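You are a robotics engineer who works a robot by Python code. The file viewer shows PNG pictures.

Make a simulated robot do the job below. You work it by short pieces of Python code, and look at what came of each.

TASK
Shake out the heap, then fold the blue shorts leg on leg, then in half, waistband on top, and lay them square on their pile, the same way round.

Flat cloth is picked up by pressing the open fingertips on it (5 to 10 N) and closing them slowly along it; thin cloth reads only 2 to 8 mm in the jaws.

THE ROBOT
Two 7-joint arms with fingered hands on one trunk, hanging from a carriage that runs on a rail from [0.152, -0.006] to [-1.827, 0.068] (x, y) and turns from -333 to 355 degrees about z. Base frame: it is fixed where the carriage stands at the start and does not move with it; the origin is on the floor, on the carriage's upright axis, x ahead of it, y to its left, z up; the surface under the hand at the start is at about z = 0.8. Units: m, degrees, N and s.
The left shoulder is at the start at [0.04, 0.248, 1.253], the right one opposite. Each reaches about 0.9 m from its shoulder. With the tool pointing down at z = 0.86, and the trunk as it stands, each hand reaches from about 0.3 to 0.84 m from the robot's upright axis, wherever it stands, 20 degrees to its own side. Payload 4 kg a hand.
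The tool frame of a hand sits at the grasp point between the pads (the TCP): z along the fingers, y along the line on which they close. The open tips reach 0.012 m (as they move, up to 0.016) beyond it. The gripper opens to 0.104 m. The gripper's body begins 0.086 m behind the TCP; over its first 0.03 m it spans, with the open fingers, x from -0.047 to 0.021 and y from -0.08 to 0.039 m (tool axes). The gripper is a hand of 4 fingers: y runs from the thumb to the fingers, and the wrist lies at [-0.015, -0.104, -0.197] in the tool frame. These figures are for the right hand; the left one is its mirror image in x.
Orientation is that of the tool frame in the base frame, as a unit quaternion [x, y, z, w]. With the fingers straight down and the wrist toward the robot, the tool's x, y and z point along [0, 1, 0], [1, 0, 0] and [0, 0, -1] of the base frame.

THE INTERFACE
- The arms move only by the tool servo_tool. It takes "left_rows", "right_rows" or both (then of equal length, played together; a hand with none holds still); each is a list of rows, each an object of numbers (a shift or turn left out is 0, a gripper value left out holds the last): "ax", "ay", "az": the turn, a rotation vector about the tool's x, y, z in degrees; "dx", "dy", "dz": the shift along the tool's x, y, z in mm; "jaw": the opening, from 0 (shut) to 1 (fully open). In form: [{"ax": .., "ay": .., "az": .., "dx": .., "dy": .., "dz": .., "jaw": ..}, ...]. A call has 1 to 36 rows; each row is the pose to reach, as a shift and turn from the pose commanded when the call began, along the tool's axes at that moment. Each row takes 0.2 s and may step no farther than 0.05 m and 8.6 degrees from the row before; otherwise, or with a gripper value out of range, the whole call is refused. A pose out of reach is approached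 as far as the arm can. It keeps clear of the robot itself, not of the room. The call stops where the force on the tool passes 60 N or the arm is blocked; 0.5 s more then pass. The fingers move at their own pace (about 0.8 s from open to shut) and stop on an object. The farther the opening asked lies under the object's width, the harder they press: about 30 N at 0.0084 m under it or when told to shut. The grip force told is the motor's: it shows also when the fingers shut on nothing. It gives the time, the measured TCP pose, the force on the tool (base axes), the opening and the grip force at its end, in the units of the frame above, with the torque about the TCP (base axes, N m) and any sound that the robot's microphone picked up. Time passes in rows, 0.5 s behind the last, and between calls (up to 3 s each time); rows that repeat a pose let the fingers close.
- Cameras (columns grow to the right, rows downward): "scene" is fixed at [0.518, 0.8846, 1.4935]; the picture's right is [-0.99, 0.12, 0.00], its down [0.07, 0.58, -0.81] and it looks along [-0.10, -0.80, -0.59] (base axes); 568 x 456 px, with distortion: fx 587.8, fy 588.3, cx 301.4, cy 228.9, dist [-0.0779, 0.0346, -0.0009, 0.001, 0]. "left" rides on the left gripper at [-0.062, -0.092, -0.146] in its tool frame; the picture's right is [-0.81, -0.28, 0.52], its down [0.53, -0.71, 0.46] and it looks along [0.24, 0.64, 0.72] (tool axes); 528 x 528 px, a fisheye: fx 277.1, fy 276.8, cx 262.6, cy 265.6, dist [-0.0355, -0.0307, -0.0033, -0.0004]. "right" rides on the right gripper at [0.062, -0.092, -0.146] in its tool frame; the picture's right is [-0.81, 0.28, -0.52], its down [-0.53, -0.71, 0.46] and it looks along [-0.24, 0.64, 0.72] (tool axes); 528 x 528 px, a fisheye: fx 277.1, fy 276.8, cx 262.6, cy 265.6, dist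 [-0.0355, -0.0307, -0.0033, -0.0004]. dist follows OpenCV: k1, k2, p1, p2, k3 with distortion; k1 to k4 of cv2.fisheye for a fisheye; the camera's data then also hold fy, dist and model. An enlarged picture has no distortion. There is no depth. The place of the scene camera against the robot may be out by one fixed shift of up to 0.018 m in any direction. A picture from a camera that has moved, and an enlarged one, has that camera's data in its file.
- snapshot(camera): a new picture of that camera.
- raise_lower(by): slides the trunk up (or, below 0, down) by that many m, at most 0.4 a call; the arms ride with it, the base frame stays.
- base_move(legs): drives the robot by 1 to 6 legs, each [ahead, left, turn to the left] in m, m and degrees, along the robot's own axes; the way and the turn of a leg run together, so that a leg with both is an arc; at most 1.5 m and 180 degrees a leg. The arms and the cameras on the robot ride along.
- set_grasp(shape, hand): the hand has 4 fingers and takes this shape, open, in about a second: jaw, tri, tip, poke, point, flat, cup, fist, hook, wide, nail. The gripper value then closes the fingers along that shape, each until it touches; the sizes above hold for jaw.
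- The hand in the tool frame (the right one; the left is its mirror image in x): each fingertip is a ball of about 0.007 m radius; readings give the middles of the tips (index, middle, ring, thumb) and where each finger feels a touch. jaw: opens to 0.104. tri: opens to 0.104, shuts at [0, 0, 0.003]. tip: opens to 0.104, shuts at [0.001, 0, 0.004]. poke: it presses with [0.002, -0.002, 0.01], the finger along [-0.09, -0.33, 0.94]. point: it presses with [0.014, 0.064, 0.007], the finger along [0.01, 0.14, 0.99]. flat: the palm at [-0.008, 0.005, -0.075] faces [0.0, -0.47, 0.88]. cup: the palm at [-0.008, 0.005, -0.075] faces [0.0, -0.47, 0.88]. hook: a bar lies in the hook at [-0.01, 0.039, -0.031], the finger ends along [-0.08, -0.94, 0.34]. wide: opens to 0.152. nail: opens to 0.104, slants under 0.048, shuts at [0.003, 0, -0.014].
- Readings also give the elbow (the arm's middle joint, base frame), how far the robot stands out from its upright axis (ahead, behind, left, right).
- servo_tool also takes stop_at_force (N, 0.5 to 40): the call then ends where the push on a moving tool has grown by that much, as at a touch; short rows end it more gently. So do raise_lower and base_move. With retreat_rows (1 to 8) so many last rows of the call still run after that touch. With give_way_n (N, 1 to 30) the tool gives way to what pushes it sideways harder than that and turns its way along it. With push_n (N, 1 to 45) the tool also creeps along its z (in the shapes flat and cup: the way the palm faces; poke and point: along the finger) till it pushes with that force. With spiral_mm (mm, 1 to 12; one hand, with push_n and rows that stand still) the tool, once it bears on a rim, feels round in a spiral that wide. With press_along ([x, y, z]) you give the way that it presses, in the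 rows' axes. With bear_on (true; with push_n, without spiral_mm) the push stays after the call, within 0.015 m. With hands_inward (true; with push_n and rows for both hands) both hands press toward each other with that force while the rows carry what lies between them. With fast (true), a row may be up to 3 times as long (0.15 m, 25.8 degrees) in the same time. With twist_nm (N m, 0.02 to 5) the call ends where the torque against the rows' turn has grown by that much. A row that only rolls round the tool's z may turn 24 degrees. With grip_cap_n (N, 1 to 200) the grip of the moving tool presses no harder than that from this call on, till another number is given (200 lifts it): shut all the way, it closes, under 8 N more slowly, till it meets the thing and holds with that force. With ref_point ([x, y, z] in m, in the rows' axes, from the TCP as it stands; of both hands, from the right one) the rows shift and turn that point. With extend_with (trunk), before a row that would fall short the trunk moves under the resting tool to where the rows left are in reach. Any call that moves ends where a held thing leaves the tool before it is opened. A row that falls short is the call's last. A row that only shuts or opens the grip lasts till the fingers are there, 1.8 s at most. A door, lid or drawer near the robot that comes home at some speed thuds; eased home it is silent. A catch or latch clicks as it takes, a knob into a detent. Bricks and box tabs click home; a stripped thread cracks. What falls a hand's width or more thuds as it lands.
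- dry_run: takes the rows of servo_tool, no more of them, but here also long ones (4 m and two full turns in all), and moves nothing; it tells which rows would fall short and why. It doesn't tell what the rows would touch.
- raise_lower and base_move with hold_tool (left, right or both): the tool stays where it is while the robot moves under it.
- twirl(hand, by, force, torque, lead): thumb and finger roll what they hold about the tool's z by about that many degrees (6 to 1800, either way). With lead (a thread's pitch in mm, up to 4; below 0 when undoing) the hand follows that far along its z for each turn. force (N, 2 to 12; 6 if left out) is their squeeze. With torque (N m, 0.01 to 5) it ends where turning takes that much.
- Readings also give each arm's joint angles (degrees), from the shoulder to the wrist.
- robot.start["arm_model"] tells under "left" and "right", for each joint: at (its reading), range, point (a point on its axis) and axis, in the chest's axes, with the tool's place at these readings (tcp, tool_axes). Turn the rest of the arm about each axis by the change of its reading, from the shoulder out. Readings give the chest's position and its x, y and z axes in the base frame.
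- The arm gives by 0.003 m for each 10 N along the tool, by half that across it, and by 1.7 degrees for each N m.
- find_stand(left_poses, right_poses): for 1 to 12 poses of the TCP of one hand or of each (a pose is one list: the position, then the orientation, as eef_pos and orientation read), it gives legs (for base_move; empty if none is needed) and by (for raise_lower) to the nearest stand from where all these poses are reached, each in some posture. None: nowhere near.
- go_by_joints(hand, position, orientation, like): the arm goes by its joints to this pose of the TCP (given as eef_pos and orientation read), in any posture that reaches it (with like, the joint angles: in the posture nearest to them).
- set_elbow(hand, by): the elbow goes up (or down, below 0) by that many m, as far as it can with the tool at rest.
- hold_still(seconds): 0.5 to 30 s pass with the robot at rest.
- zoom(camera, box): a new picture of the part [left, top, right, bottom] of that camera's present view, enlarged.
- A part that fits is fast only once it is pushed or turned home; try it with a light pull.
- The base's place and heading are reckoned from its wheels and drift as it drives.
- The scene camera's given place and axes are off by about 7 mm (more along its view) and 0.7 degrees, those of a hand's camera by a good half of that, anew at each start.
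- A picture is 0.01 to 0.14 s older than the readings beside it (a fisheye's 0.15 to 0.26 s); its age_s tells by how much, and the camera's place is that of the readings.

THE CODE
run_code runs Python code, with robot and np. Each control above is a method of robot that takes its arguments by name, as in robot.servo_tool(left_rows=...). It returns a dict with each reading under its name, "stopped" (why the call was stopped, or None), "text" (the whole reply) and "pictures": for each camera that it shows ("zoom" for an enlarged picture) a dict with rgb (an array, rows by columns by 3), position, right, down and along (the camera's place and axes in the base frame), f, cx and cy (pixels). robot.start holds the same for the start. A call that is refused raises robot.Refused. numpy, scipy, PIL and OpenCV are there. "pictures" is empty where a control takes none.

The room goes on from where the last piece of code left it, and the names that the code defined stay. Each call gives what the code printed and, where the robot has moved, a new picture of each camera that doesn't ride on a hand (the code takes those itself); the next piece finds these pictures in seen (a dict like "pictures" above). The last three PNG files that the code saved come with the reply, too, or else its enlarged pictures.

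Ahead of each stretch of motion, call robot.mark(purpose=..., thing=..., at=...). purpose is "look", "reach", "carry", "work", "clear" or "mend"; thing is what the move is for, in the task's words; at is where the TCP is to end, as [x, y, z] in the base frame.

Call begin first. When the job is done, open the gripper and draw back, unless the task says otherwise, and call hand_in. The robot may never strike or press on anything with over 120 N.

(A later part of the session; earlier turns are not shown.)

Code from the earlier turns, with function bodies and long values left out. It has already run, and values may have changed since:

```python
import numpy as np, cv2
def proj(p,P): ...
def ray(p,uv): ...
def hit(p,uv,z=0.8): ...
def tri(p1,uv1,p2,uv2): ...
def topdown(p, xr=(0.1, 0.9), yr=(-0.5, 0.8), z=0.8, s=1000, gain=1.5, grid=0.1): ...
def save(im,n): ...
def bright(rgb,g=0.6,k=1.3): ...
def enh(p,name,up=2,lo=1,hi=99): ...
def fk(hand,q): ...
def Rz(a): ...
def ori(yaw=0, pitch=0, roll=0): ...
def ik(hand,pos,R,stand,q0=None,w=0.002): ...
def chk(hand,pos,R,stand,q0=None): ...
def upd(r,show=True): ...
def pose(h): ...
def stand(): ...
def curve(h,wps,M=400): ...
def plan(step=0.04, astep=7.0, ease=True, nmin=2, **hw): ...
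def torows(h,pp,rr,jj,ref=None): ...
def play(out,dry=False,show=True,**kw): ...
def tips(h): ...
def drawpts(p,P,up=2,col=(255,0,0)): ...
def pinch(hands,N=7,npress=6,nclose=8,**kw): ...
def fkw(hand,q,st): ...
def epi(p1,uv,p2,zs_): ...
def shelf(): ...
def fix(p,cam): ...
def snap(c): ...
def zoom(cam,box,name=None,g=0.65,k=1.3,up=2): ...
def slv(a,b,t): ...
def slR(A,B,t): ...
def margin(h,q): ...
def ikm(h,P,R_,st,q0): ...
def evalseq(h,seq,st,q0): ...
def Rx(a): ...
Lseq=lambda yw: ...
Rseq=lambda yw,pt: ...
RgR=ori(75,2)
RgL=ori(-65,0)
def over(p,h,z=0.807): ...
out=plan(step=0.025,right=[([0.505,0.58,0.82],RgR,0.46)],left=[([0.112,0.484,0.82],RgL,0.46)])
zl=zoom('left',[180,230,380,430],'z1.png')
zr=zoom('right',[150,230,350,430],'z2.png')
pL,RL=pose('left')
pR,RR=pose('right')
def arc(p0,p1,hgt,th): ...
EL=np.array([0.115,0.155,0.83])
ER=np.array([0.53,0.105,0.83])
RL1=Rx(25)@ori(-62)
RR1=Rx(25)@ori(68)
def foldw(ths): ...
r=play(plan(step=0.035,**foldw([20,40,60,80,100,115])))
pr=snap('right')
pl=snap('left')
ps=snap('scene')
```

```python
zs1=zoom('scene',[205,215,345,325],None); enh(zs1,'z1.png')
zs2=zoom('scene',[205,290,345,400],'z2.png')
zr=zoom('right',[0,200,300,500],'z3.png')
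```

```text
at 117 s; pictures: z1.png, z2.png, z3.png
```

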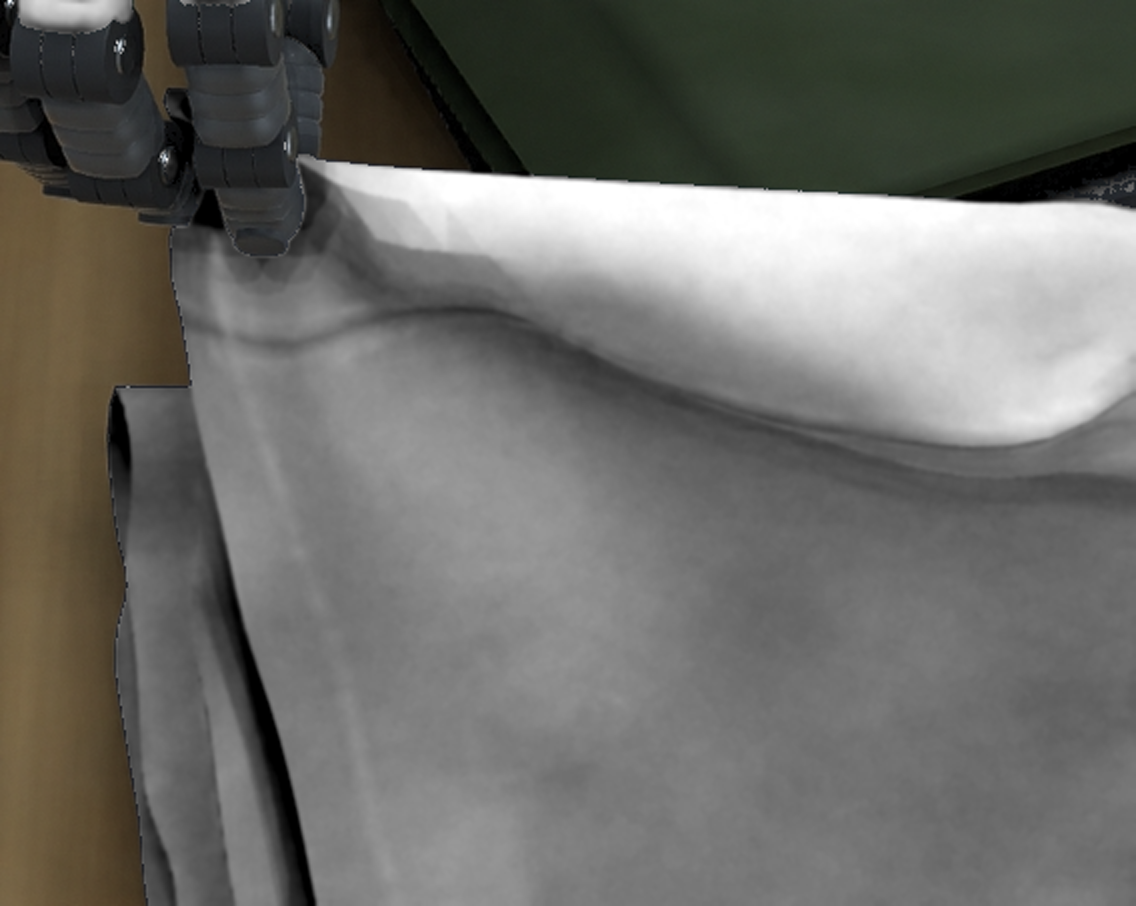

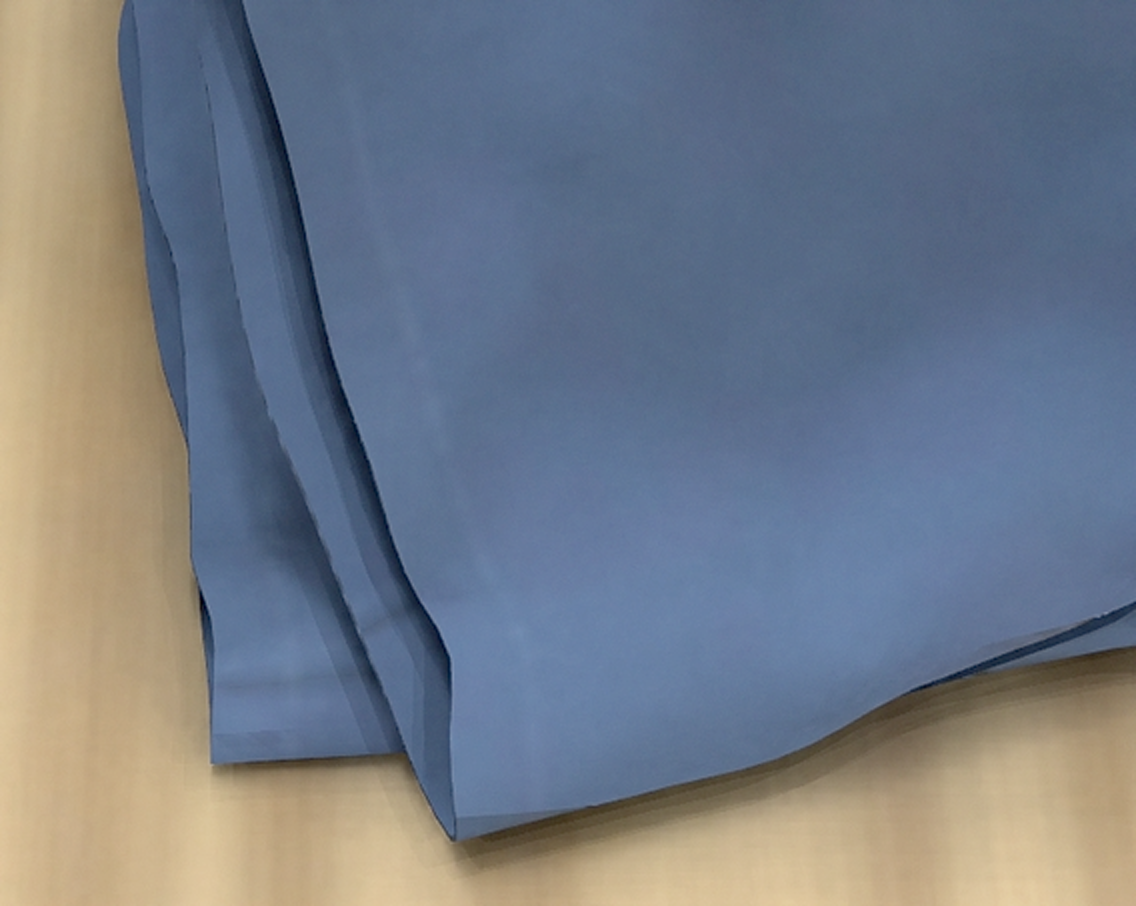

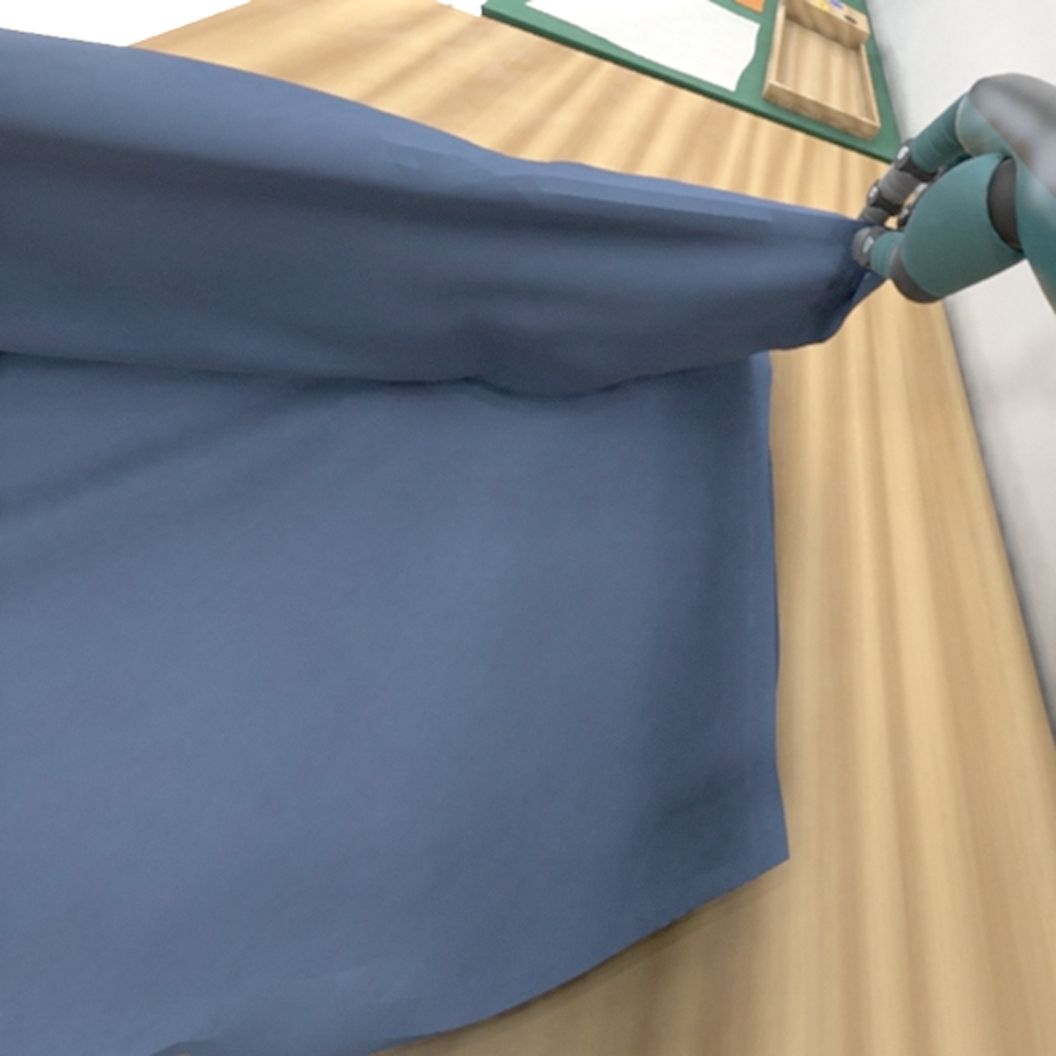

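```python
print(hit(ps,[(528,349),(260,390),(231,382)],0.81))
RL1=Rx(28)@ori(-62); RR1=Rx(26)@ori(70)
pL,RLc=pose('left'); pR,RRc=pose('right')
W=dict(left=[([0.119,0.20,0.925],slR(RLc,RL1,.35),0),([0.123,0.162,0.878],slR(RLc,RL1,.7),0),([0.124,0.15,0.838],RL1,0)],
       right=[([0.522,0.15,0.985],slR(RRc,RR1,.35),0),([0.524,0.085,0.91],slR(RRc,RR1,.7),0),([0.524,0.06,0.84],RR1,0)])
out=plan(step=0.03,**W); play(out,dry=True)
r=play(out)
pr=snap('right'); pl=snap('left'); ps=snap('scene')
save(cv2.resize(np.hstack([bright(pl['rgb']),bright(pr['rgb'])]),None,fx=1.5,fy=1.5),'z1.png')
zs=zoom('scene',[180,170,568,420],'z2.png')
```

```text
[[0.08428797 0.30634342 0.81      ]
 [0.50515917 0.33339685 0.81      ]
 [0.54658397 0.31392928 0.81      ]]
N 11 every row is in reach
left fingertips at the last pose, as now bent (base frame): [[0.122, 0.14, 0.828], [0.137, 0.149, 0.834], [0.149, 0.158, 0.841], [0.121, 0.15, 0.838]]
right fingertips at the last pose, as now bent (base frame): [[0.522, 0.077, 0.843], [0.538, 0.065, 0.839], [0.553, 0.057, 0.838], [0.519, 0.063, 0.842]]
t 122.1 stopped: None base [-0.0189, 0.0009, 67.9] chest z 1.2842
  left [0.123, 0.1486, 0.8364] F [0.5, 0.0, -0.1] w 0.0014 g 29.5 q [29, 15, -89, 120, 27, -86, -38] elb [-0.23, 0.3, 1.0]
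  right [0.5251, 0.0629, 0.8408] F [-0.7, -0.3, 0.6] w 0.0045 g 30.2 q [65, 109, -136, 114, 78, 38, -3] elb [0.48, -0.25, 1.3]
at 122 s; pictures: scene, z1.png, z2.png
```

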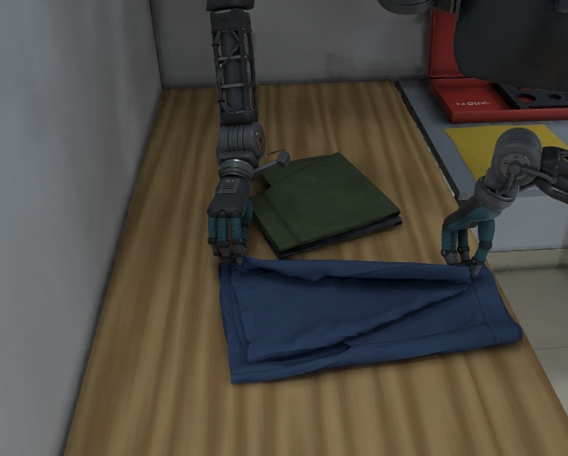

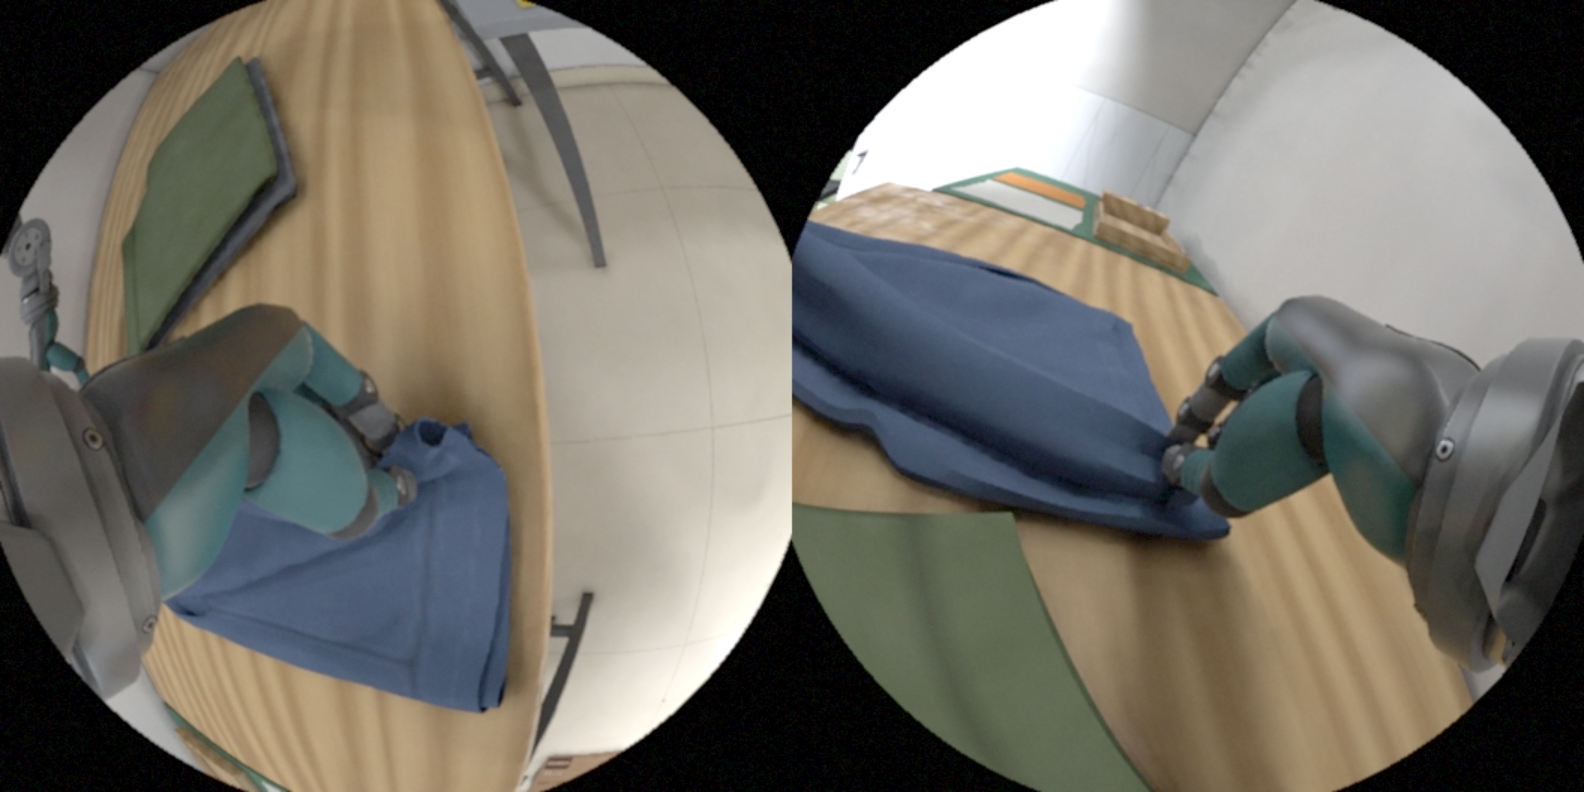

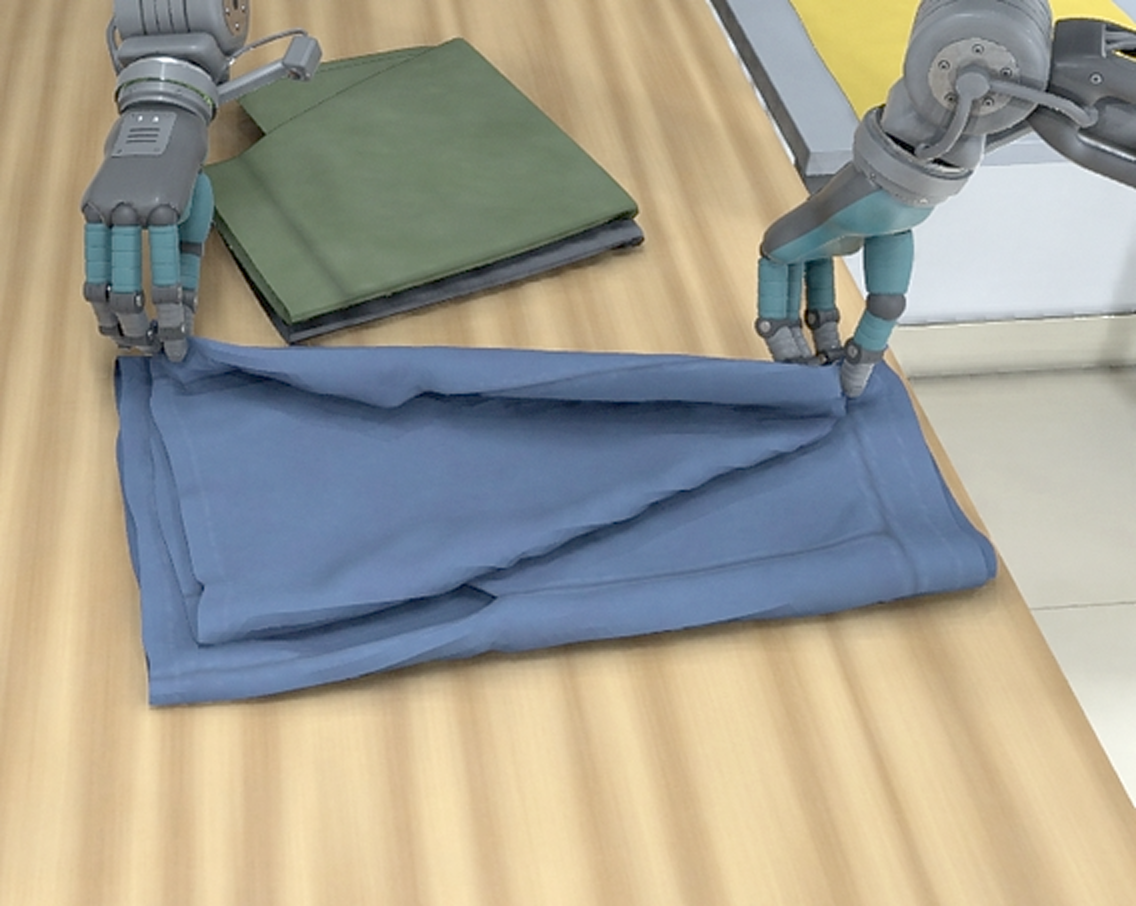

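```python
zs1=zoom('scene',[205,235,305,315],'z1.png')
zs2=zoom('scene',[205,305,305,385],'z2.png')
zr=zoom('right',[190,250,310,370],'z3.png',g=0.5)
```

```text
at 122 s; pictures: z1.png, z2.png, z3.png
```

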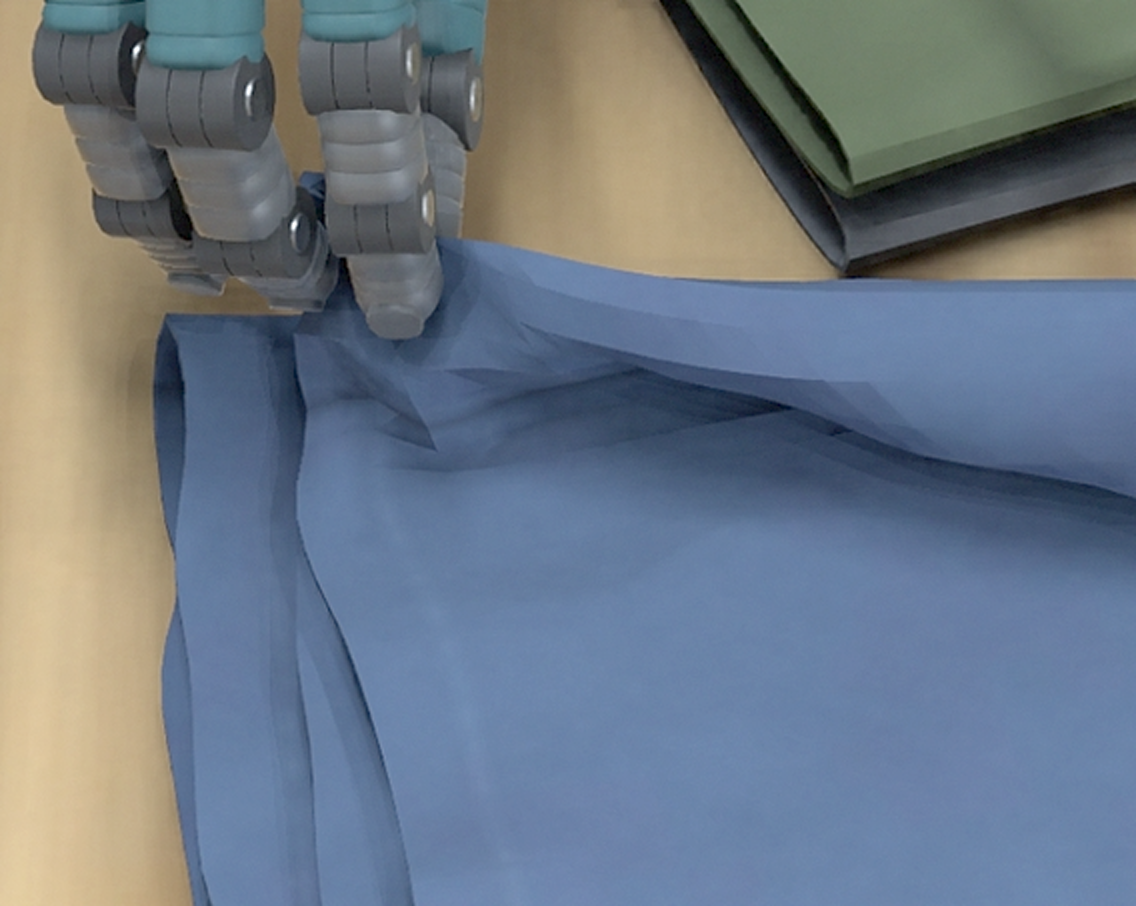

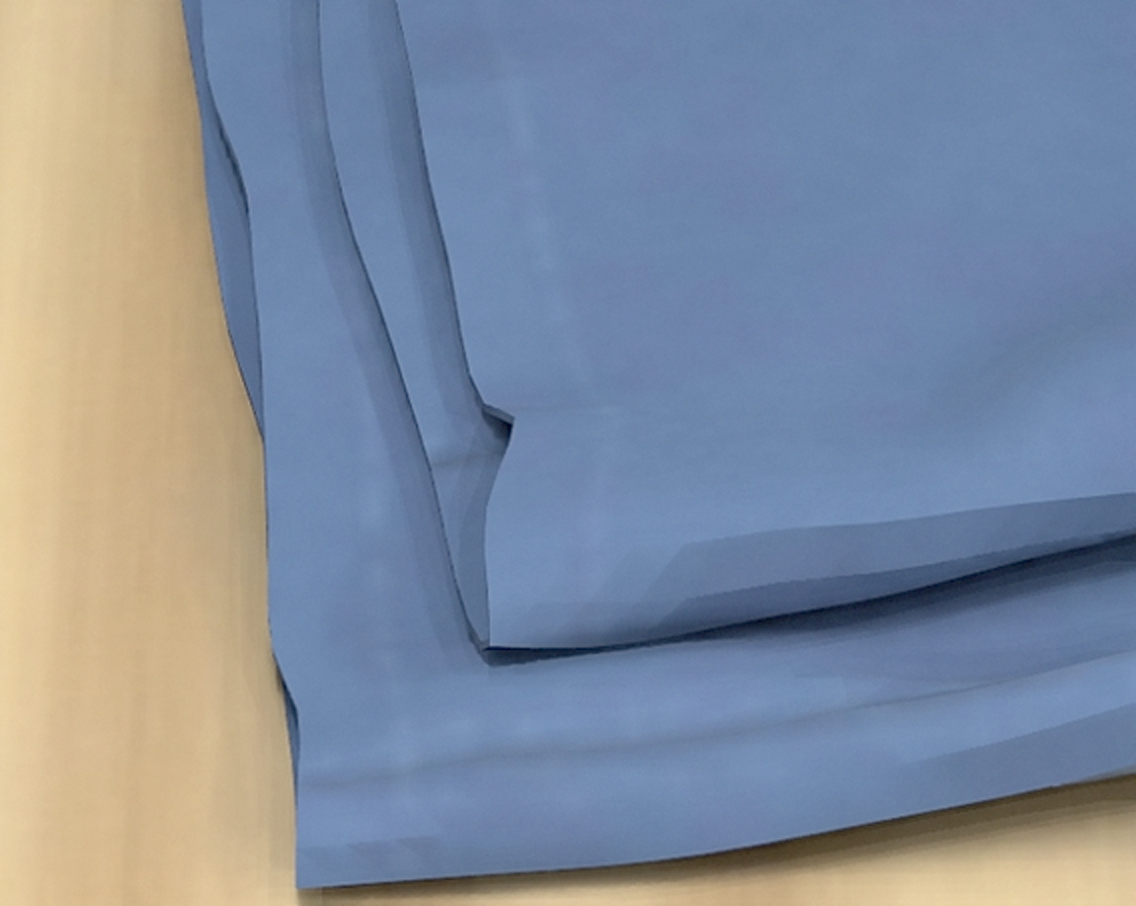

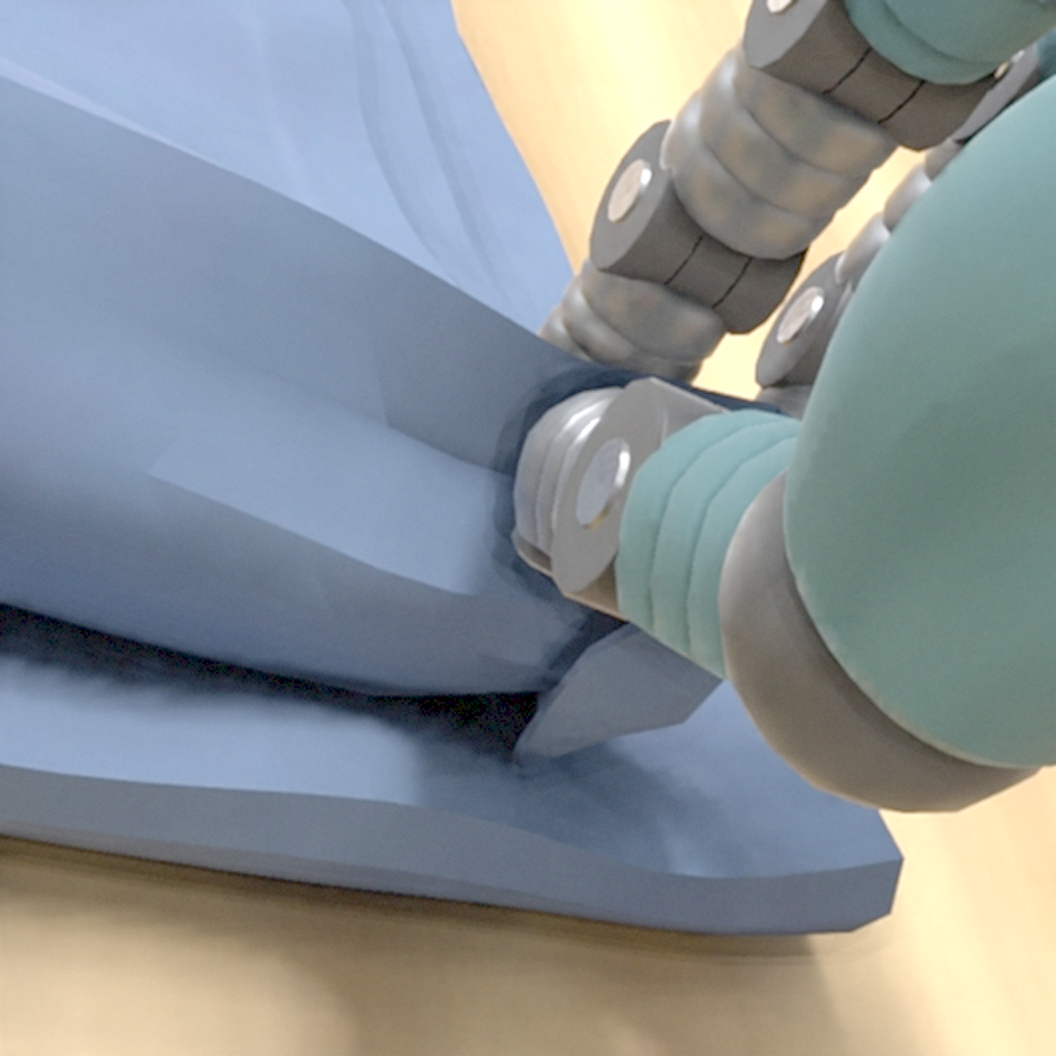

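```python
robot.mark(purpose='work',thing='fold the blue shorts leg on leg',at=[0.527,0.056,0.829])
W=dict(left=[([0.124,0.145,0.829],RL1,0),([0.124,0.145,0.831],RL1,0.25),([0.124,0.142,0.835],RL1,0.36)],
       right=[([0.527,0.056,0.829],RR1,0),([0.527,0.055,0.831],RR1,0.25),([0.527,0.052,0.836],RR1,0.36)])
r=play(plan(step=0.02,**W))
robot.mark(purpose='clear',thing='blue shorts',at=[0.53,0.04,0.96])
W=dict(left=[([0.124,0.118,0.868],RL1,0.4),([0.12,0.15,0.96],Rx(12)@ori(-45),0.45)],
       right=[([0.528,0.028,0.872],RR1,0.4),([0.53,0.06,0.97],Rx(12)@ori(62),0.45)])
out=plan(step=0.03,**W); play(out,dry=True)
r=play(out)
pr=snap('right'); pl=snap('left'); ps=snap('scene')
save(cv2.resize(np.hstack([bright(pl['rgb']),bright(pr['rgb'])]),None,fx=1.5,fy=1.5),'z1.png')
zs=zoom('scene',[190,200,550,420],'z2.png')
save(topdown(zs,xr=(0.05,0.62),yr=(-0.05,0.38),z=0.812,s=1800,gain=2,grid=0.05),'z3.png')
```

```text
t 123.4 stopped: None base [-0.0189, 0.0009, 67.9] chest z 1.2834
  left [0.1244, 0.1414, 0.8371] F [0.0, -0.8, -0.8] w 0.037 g 0.1 q [29, 15, -90, 120, 27, -87, -37] elb [-0.22, 0.29, 1.0]
  right [0.526, 0.0507, 0.8357] F [-0.1, -0.4, 0.8] w 0.0385 g 0.1 q [56, 106, -131, 113, 79, 44, -1] elb [0.5, -0.24, 1.3]
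N 7 every row is in reach
left fingertips at the last pose, as now bent (base frame): [[0.134, 0.13, 0.951], [0.146, 0.142, 0.953], [0.158, 0.153, 0.96], [0.1, 0.17, 0.96]]
right fingertips at the last pose, as now bent (base frame): [[0.538, 0.086, 0.971], [0.553, 0.078, 0.971], [0.568, 0.07, 0.972], [0.518, 0.038, 0.962]]
t 125.2 stopped: None base [-0.0189, 0.0009, 67.9] chest z 1.2836
  left [0.1209, 0.152, 0.9594] F [-0.8, -0.1, -0.5] w 0.046 g 0.1 q [26, 16, -70, 135, 40, -94, -24] elb [-0.23, 0.3, 1.0]
  right [0.5278, 0.0595, 0.971] F [0.1, 0.1, 0.1] w 0.0465 g 0.1 q [40, 132, -96, 138, 116, 13, -23] elb [0.42, -0.27, 1.43]
at 125 s; pictures: scene, z1.png, z2.png, z3.png
```

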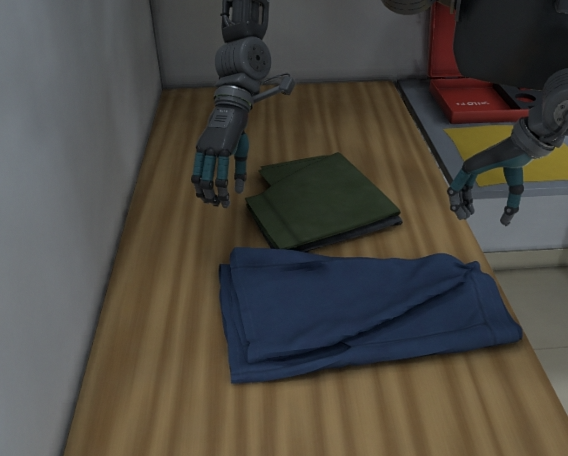

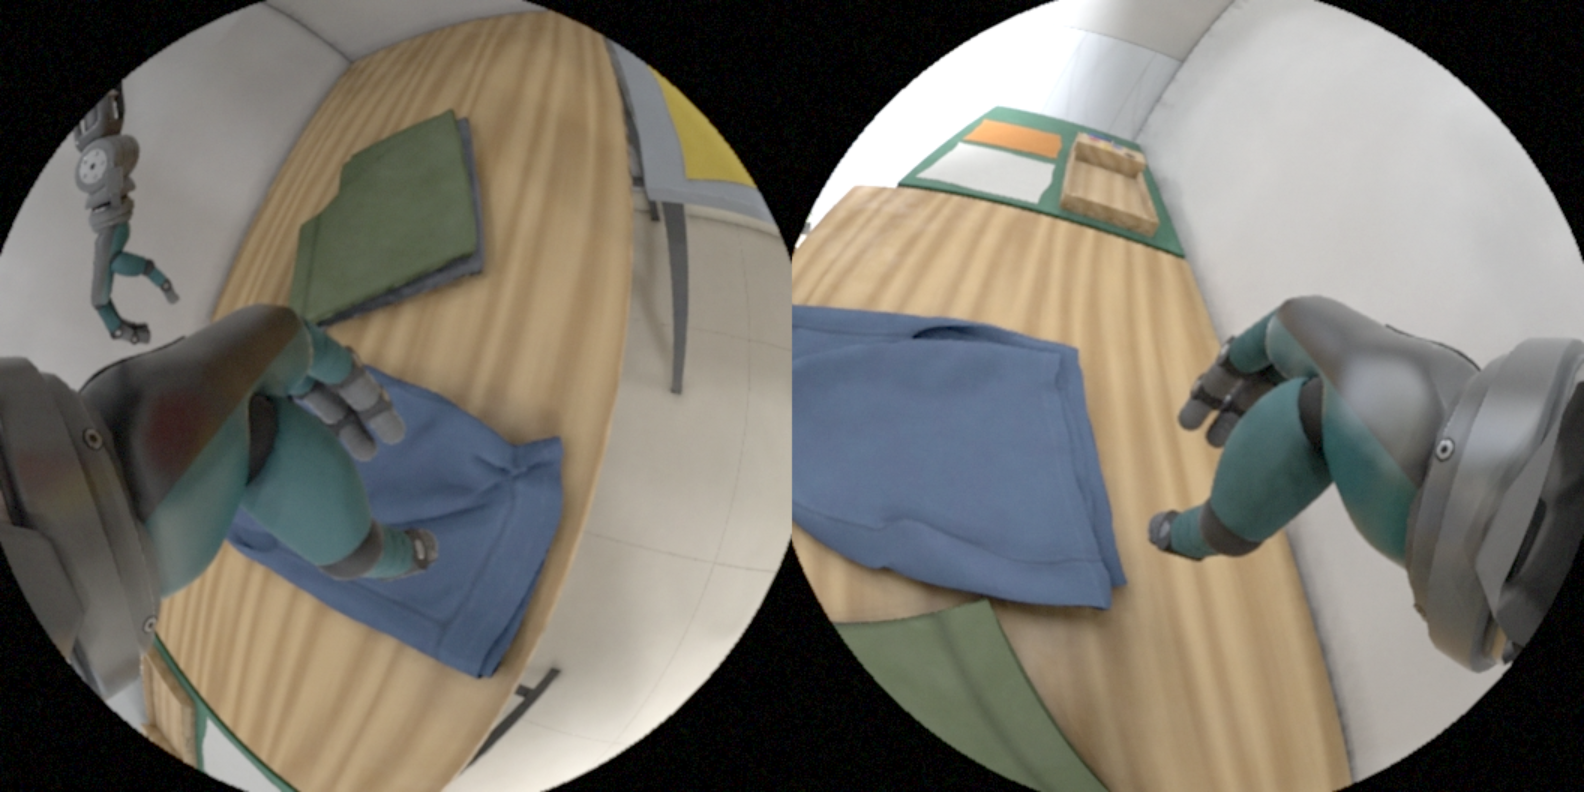

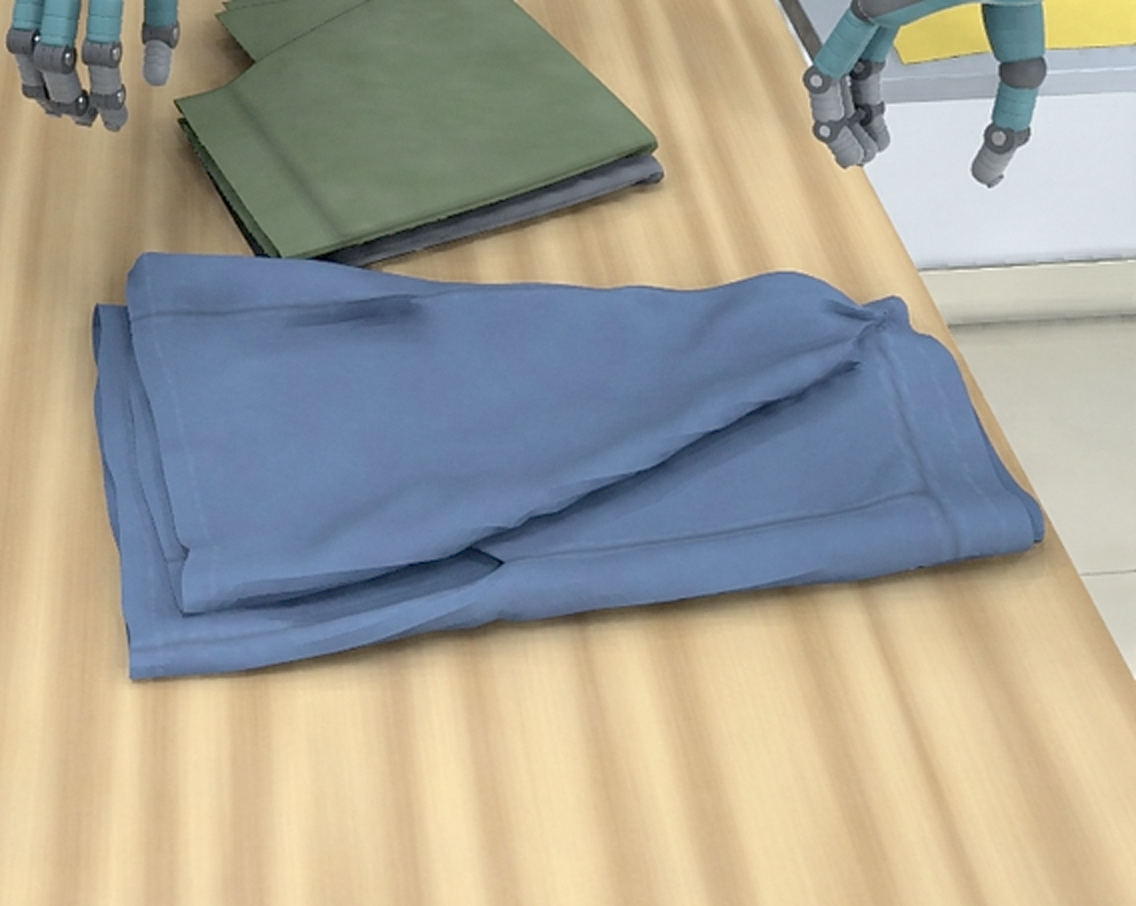

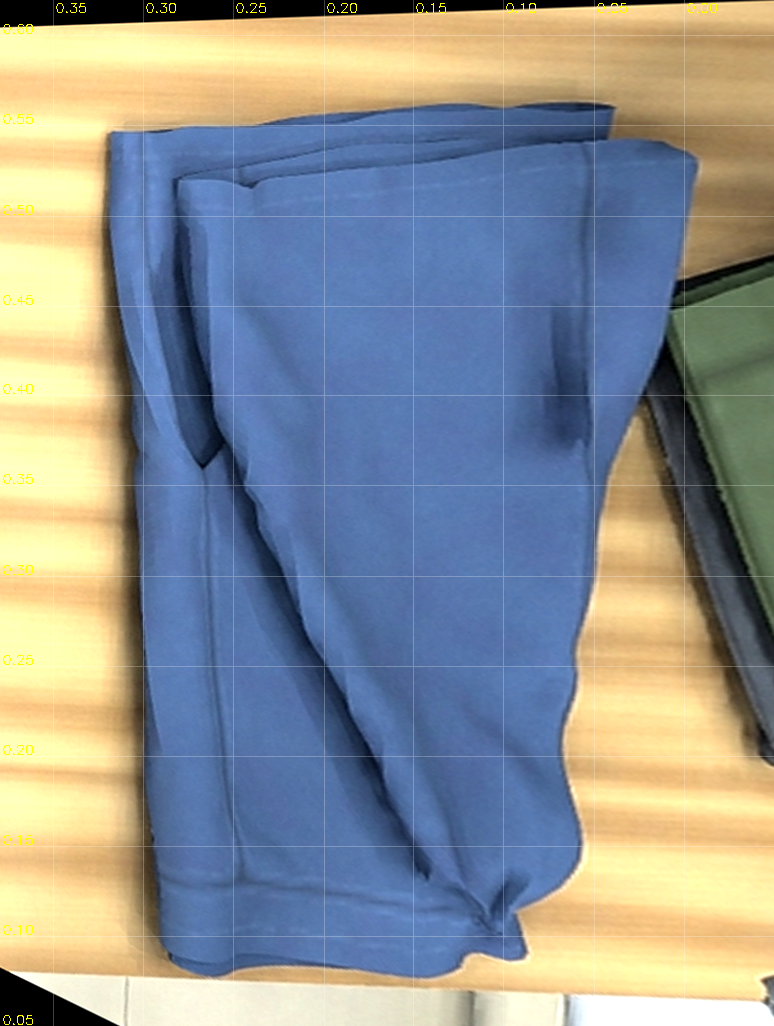

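```python
zsH=zoom('scene',[205,235,305,315],None); zsW=zoom('scene',[420,235,530,355],None)
zrH=zoom('right',[130,340,250,440],None); zlW=zoom('left',[290,250,400,360],None)
def big(p): return cv2.resize(bright(p['rgb'],0.65),None,fx=1.4,fy=1.4,interpolation=cv2.INTER_CUBIC)
def side(a,b):
    A=big(a);B=big(b); H=max(A.shape[0],B.shape[0]); o=np.zeros((H,800+B.shape[1],3),np.uint8); o[:A.shape[0],:A.shape[1]]=A; o[:B.shape[0],800:]=B; return o
save(side(zsH,zrH),'z1.png'); save(side(zsW,zlW),'z2.png')
```

```text
at 125 s; pictures: z1.png, z2.png
```

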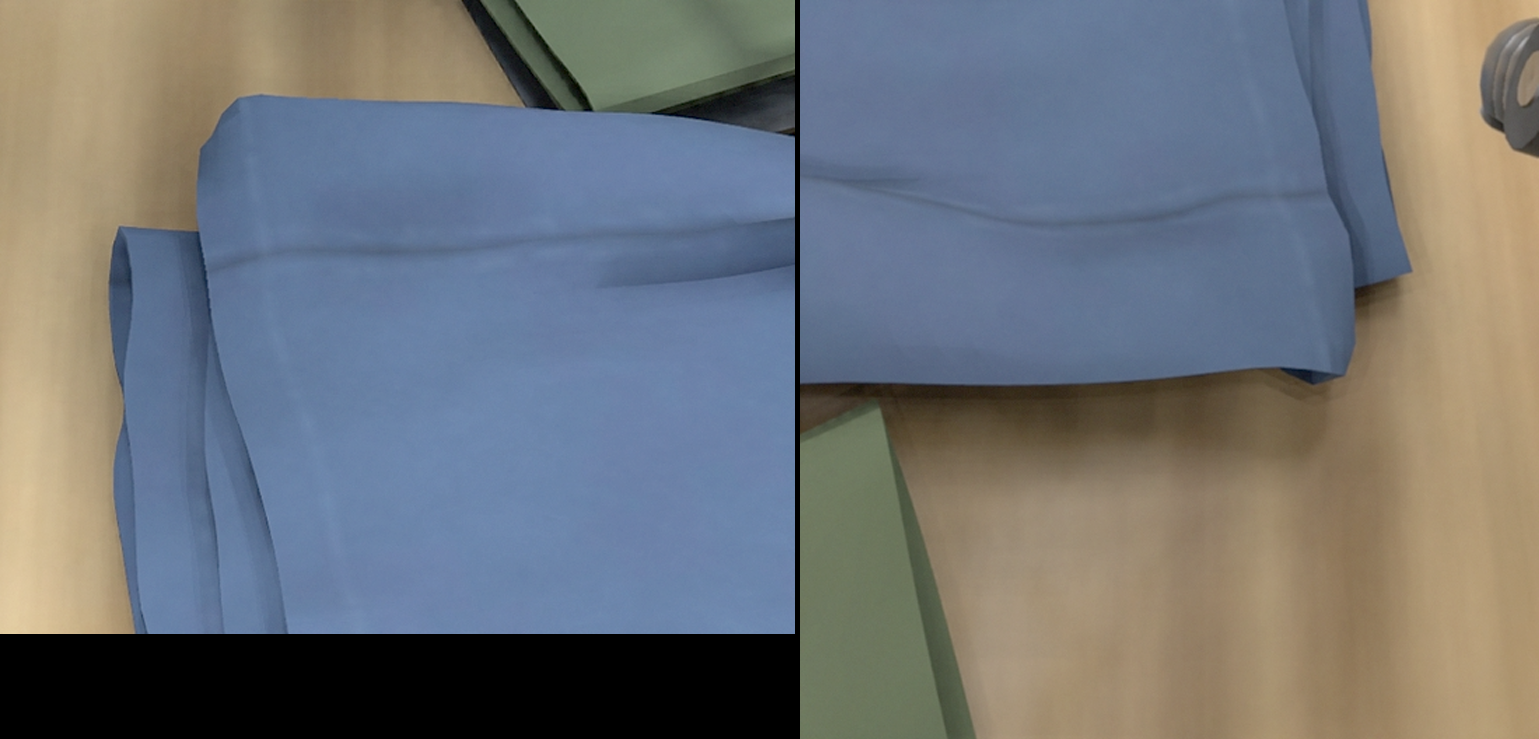

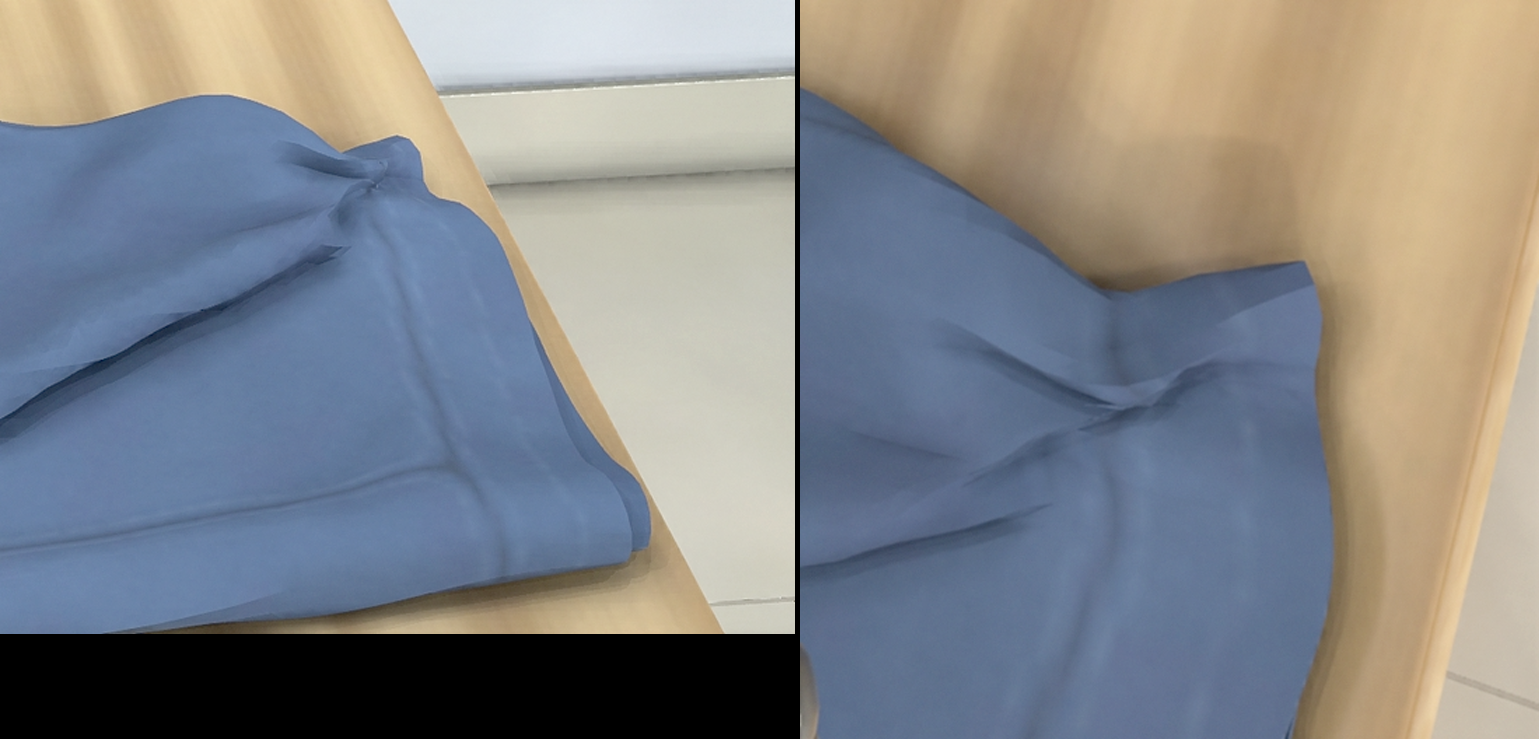

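```python
def T2(p1,a,p2,b,k=1.4):
    P,e=tri(p1,(a[0]/k,a[1]/k),p2,((b[0]-800)/k,b[1]/k)); return np.round(P,3),round(e,4)
print('top hem seam',T2(zsH,(208,272),zrH,(1327,195)))
print('top hem corner',T2(zsH,(200,150),zrH,(1345,240)),T2(zsH,(240,98),zrH,(1350,355)))
print('bottom corner',T2(zsH,(120,228),zrH,(1411,271)))
print('pile corner',T2(zsH,(597,112),zrH,(880,398)))
print('waist pucker',T2(zsW,(378,180),zlW,(1130,407)))
print('waist corner',T2(zsW,(400,137),zlW,(1310,275)))
print('inner top',tri(ps,(248.5,360),pr,(1060/1.5-528,352/1.5)),'inner bottom',tri(ps,(231,382),pr,(1077/1.5-528,349/1.5)))
print('crotch',tri(ps,(349,346),pr,(912/1.5-528,337/1.5)))
print('fold at waist',tri(ps,(520,338),pl,(480/1.5,677/1.5)),'seam',tri(ps,(485,323),pl,(447/1.5,622/1.5)))
zrA=zoom('right',[0,180,260,440],None); zlA=zoom('left',[130,220,400,480],None)
kw=dict(xr=(0.05,0.62),yr=(-0.05,0.38),z=0.82,s=1200,gain=1.8,grid=0.05)
save(np.hstack([topdown(zs,**kw),topdown(zrA,**kw),topdown(zlA,**kw)]),'z3.png')
```

```text
top hem seam (array([0.54 , 0.07 , 0.822]), np.float64(0.0001))
top hem corner (array([0.537, 0.054, 0.843]), np.float64(0.0053)) (array([0.532, 0.032, 0.842]), np.float64(0.0027))
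bottom corner (array([0.559, 0.052, 0.821]), np.float64(0.0012))
pile corner (array([0.45 , 0.039, 0.835]), np.float64(0.0017))
waist pucker (array([0.115, 0.134, 0.83 ]), np.float64(0.0064))
waist corner (array([0.093, 0.102, 0.821]), np.float64(0.0081))
inner top (array([0.52165362, 0.28540615, 0.82335158]), np.float64(0.00591745150766457)) inner bottom (array([0.5483554 , 0.31170647, 0.80802456]), np.float64(0.0034216751560799397))
crotch (array([0.36649745, 0.27486781, 0.82120783]), np.float64(0.004911580604355413))
fold at waist (array([0.09302647, 0.29342254, 0.82178494]), np.float64(0.003330405695874084)) seam (array([0.13635063, 0.25791049, 0.8239592 ]), np.float64(0.006313173575519029))
at 125 s; pictures: z3.png
```

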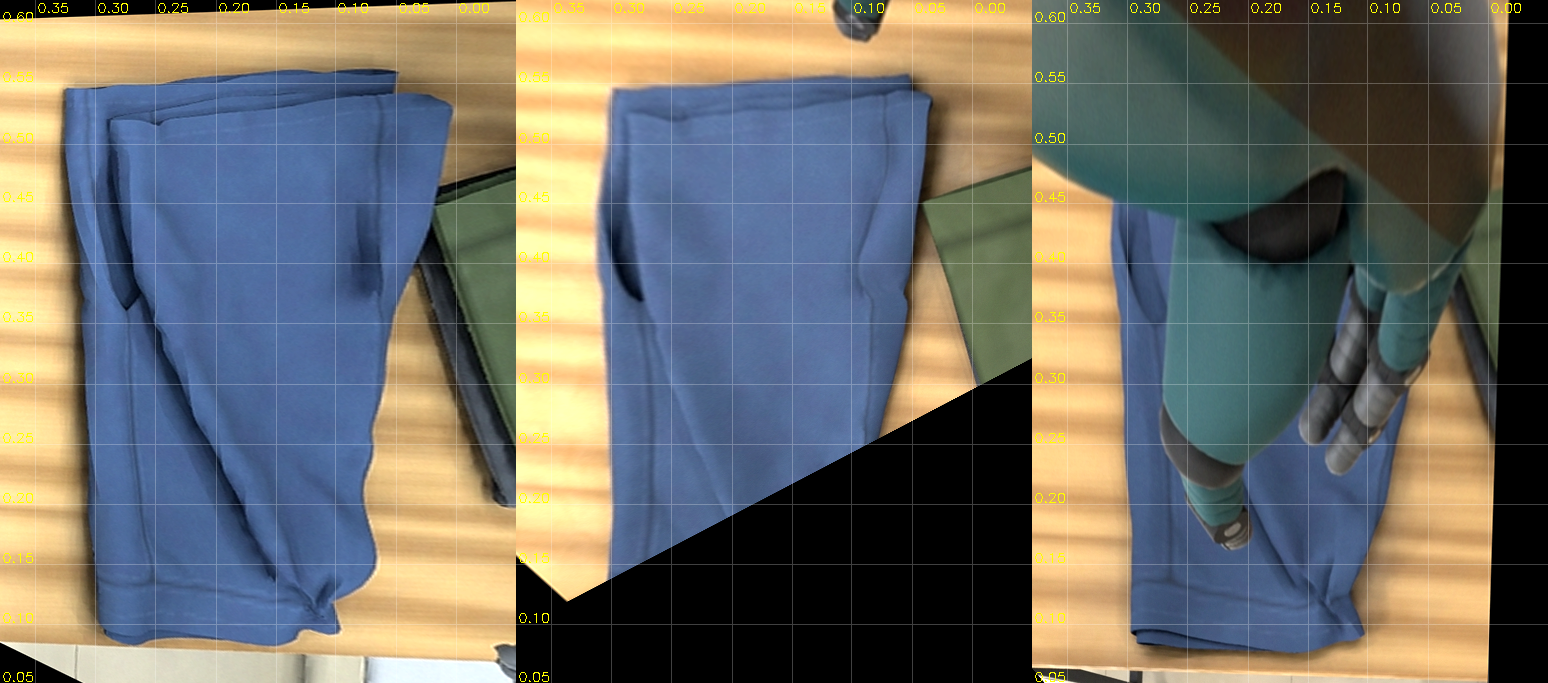

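```python
Rg=ori(72,0)
robot.mark(purpose='reach',thing='inner hem corner of the top leg',at=[0.49,0.272,0.823])
out=plan(step=0.035,right=[([0.505,0.21,0.92],ori(68,4),0.45),([0.49,0.272,0.855],Rg,0.45)])
play(out,dry=True)
r=play(out)
zr=zoom('right',[140,230,340,430]); save(over(zr,'right',0.818),'z1.png')
zs=zoom('scene',[205,290,325,386]); save(over(zs,'right',0.818),'z2.png')
print(np.round(tips('right'),3))
```

```text
N 9 every row is in reach
right fingertips at the last pose, as now bent (base frame): [[0.496, 0.303, 0.85], [0.512, 0.298, 0.85], [0.529, 0.294, 0.854], [0.483, 0.243, 0.851]]
t 127.7 stopped: None base [-0.0189, 0.0009, 67.9] chest z 1.283
  left [0.121, 0.1521, 0.9598] F [0.2, 0.1, -0.9] w 0.046 g 0.1 q [26, 16, -70, 135, 40, -94, -24] elb [-0.24, 0.29, 1.0]
  right [0.4908, 0.2749, 0.8543] F [-0.2, 0.7, -0.1] w 0.0465 g 0.1 q [-58, 138, -3, 117, 164, 30, -31] elb [0.51, 0.07, 1.39]
[[0.495 0.305 0.85 ]
 [0.51  0.3   0.85 ]
 [0.527 0.296 0.855]
 [0.482 0.246 0.851]]
at 128 s; pictures: scene, z1.png, z2.png
```

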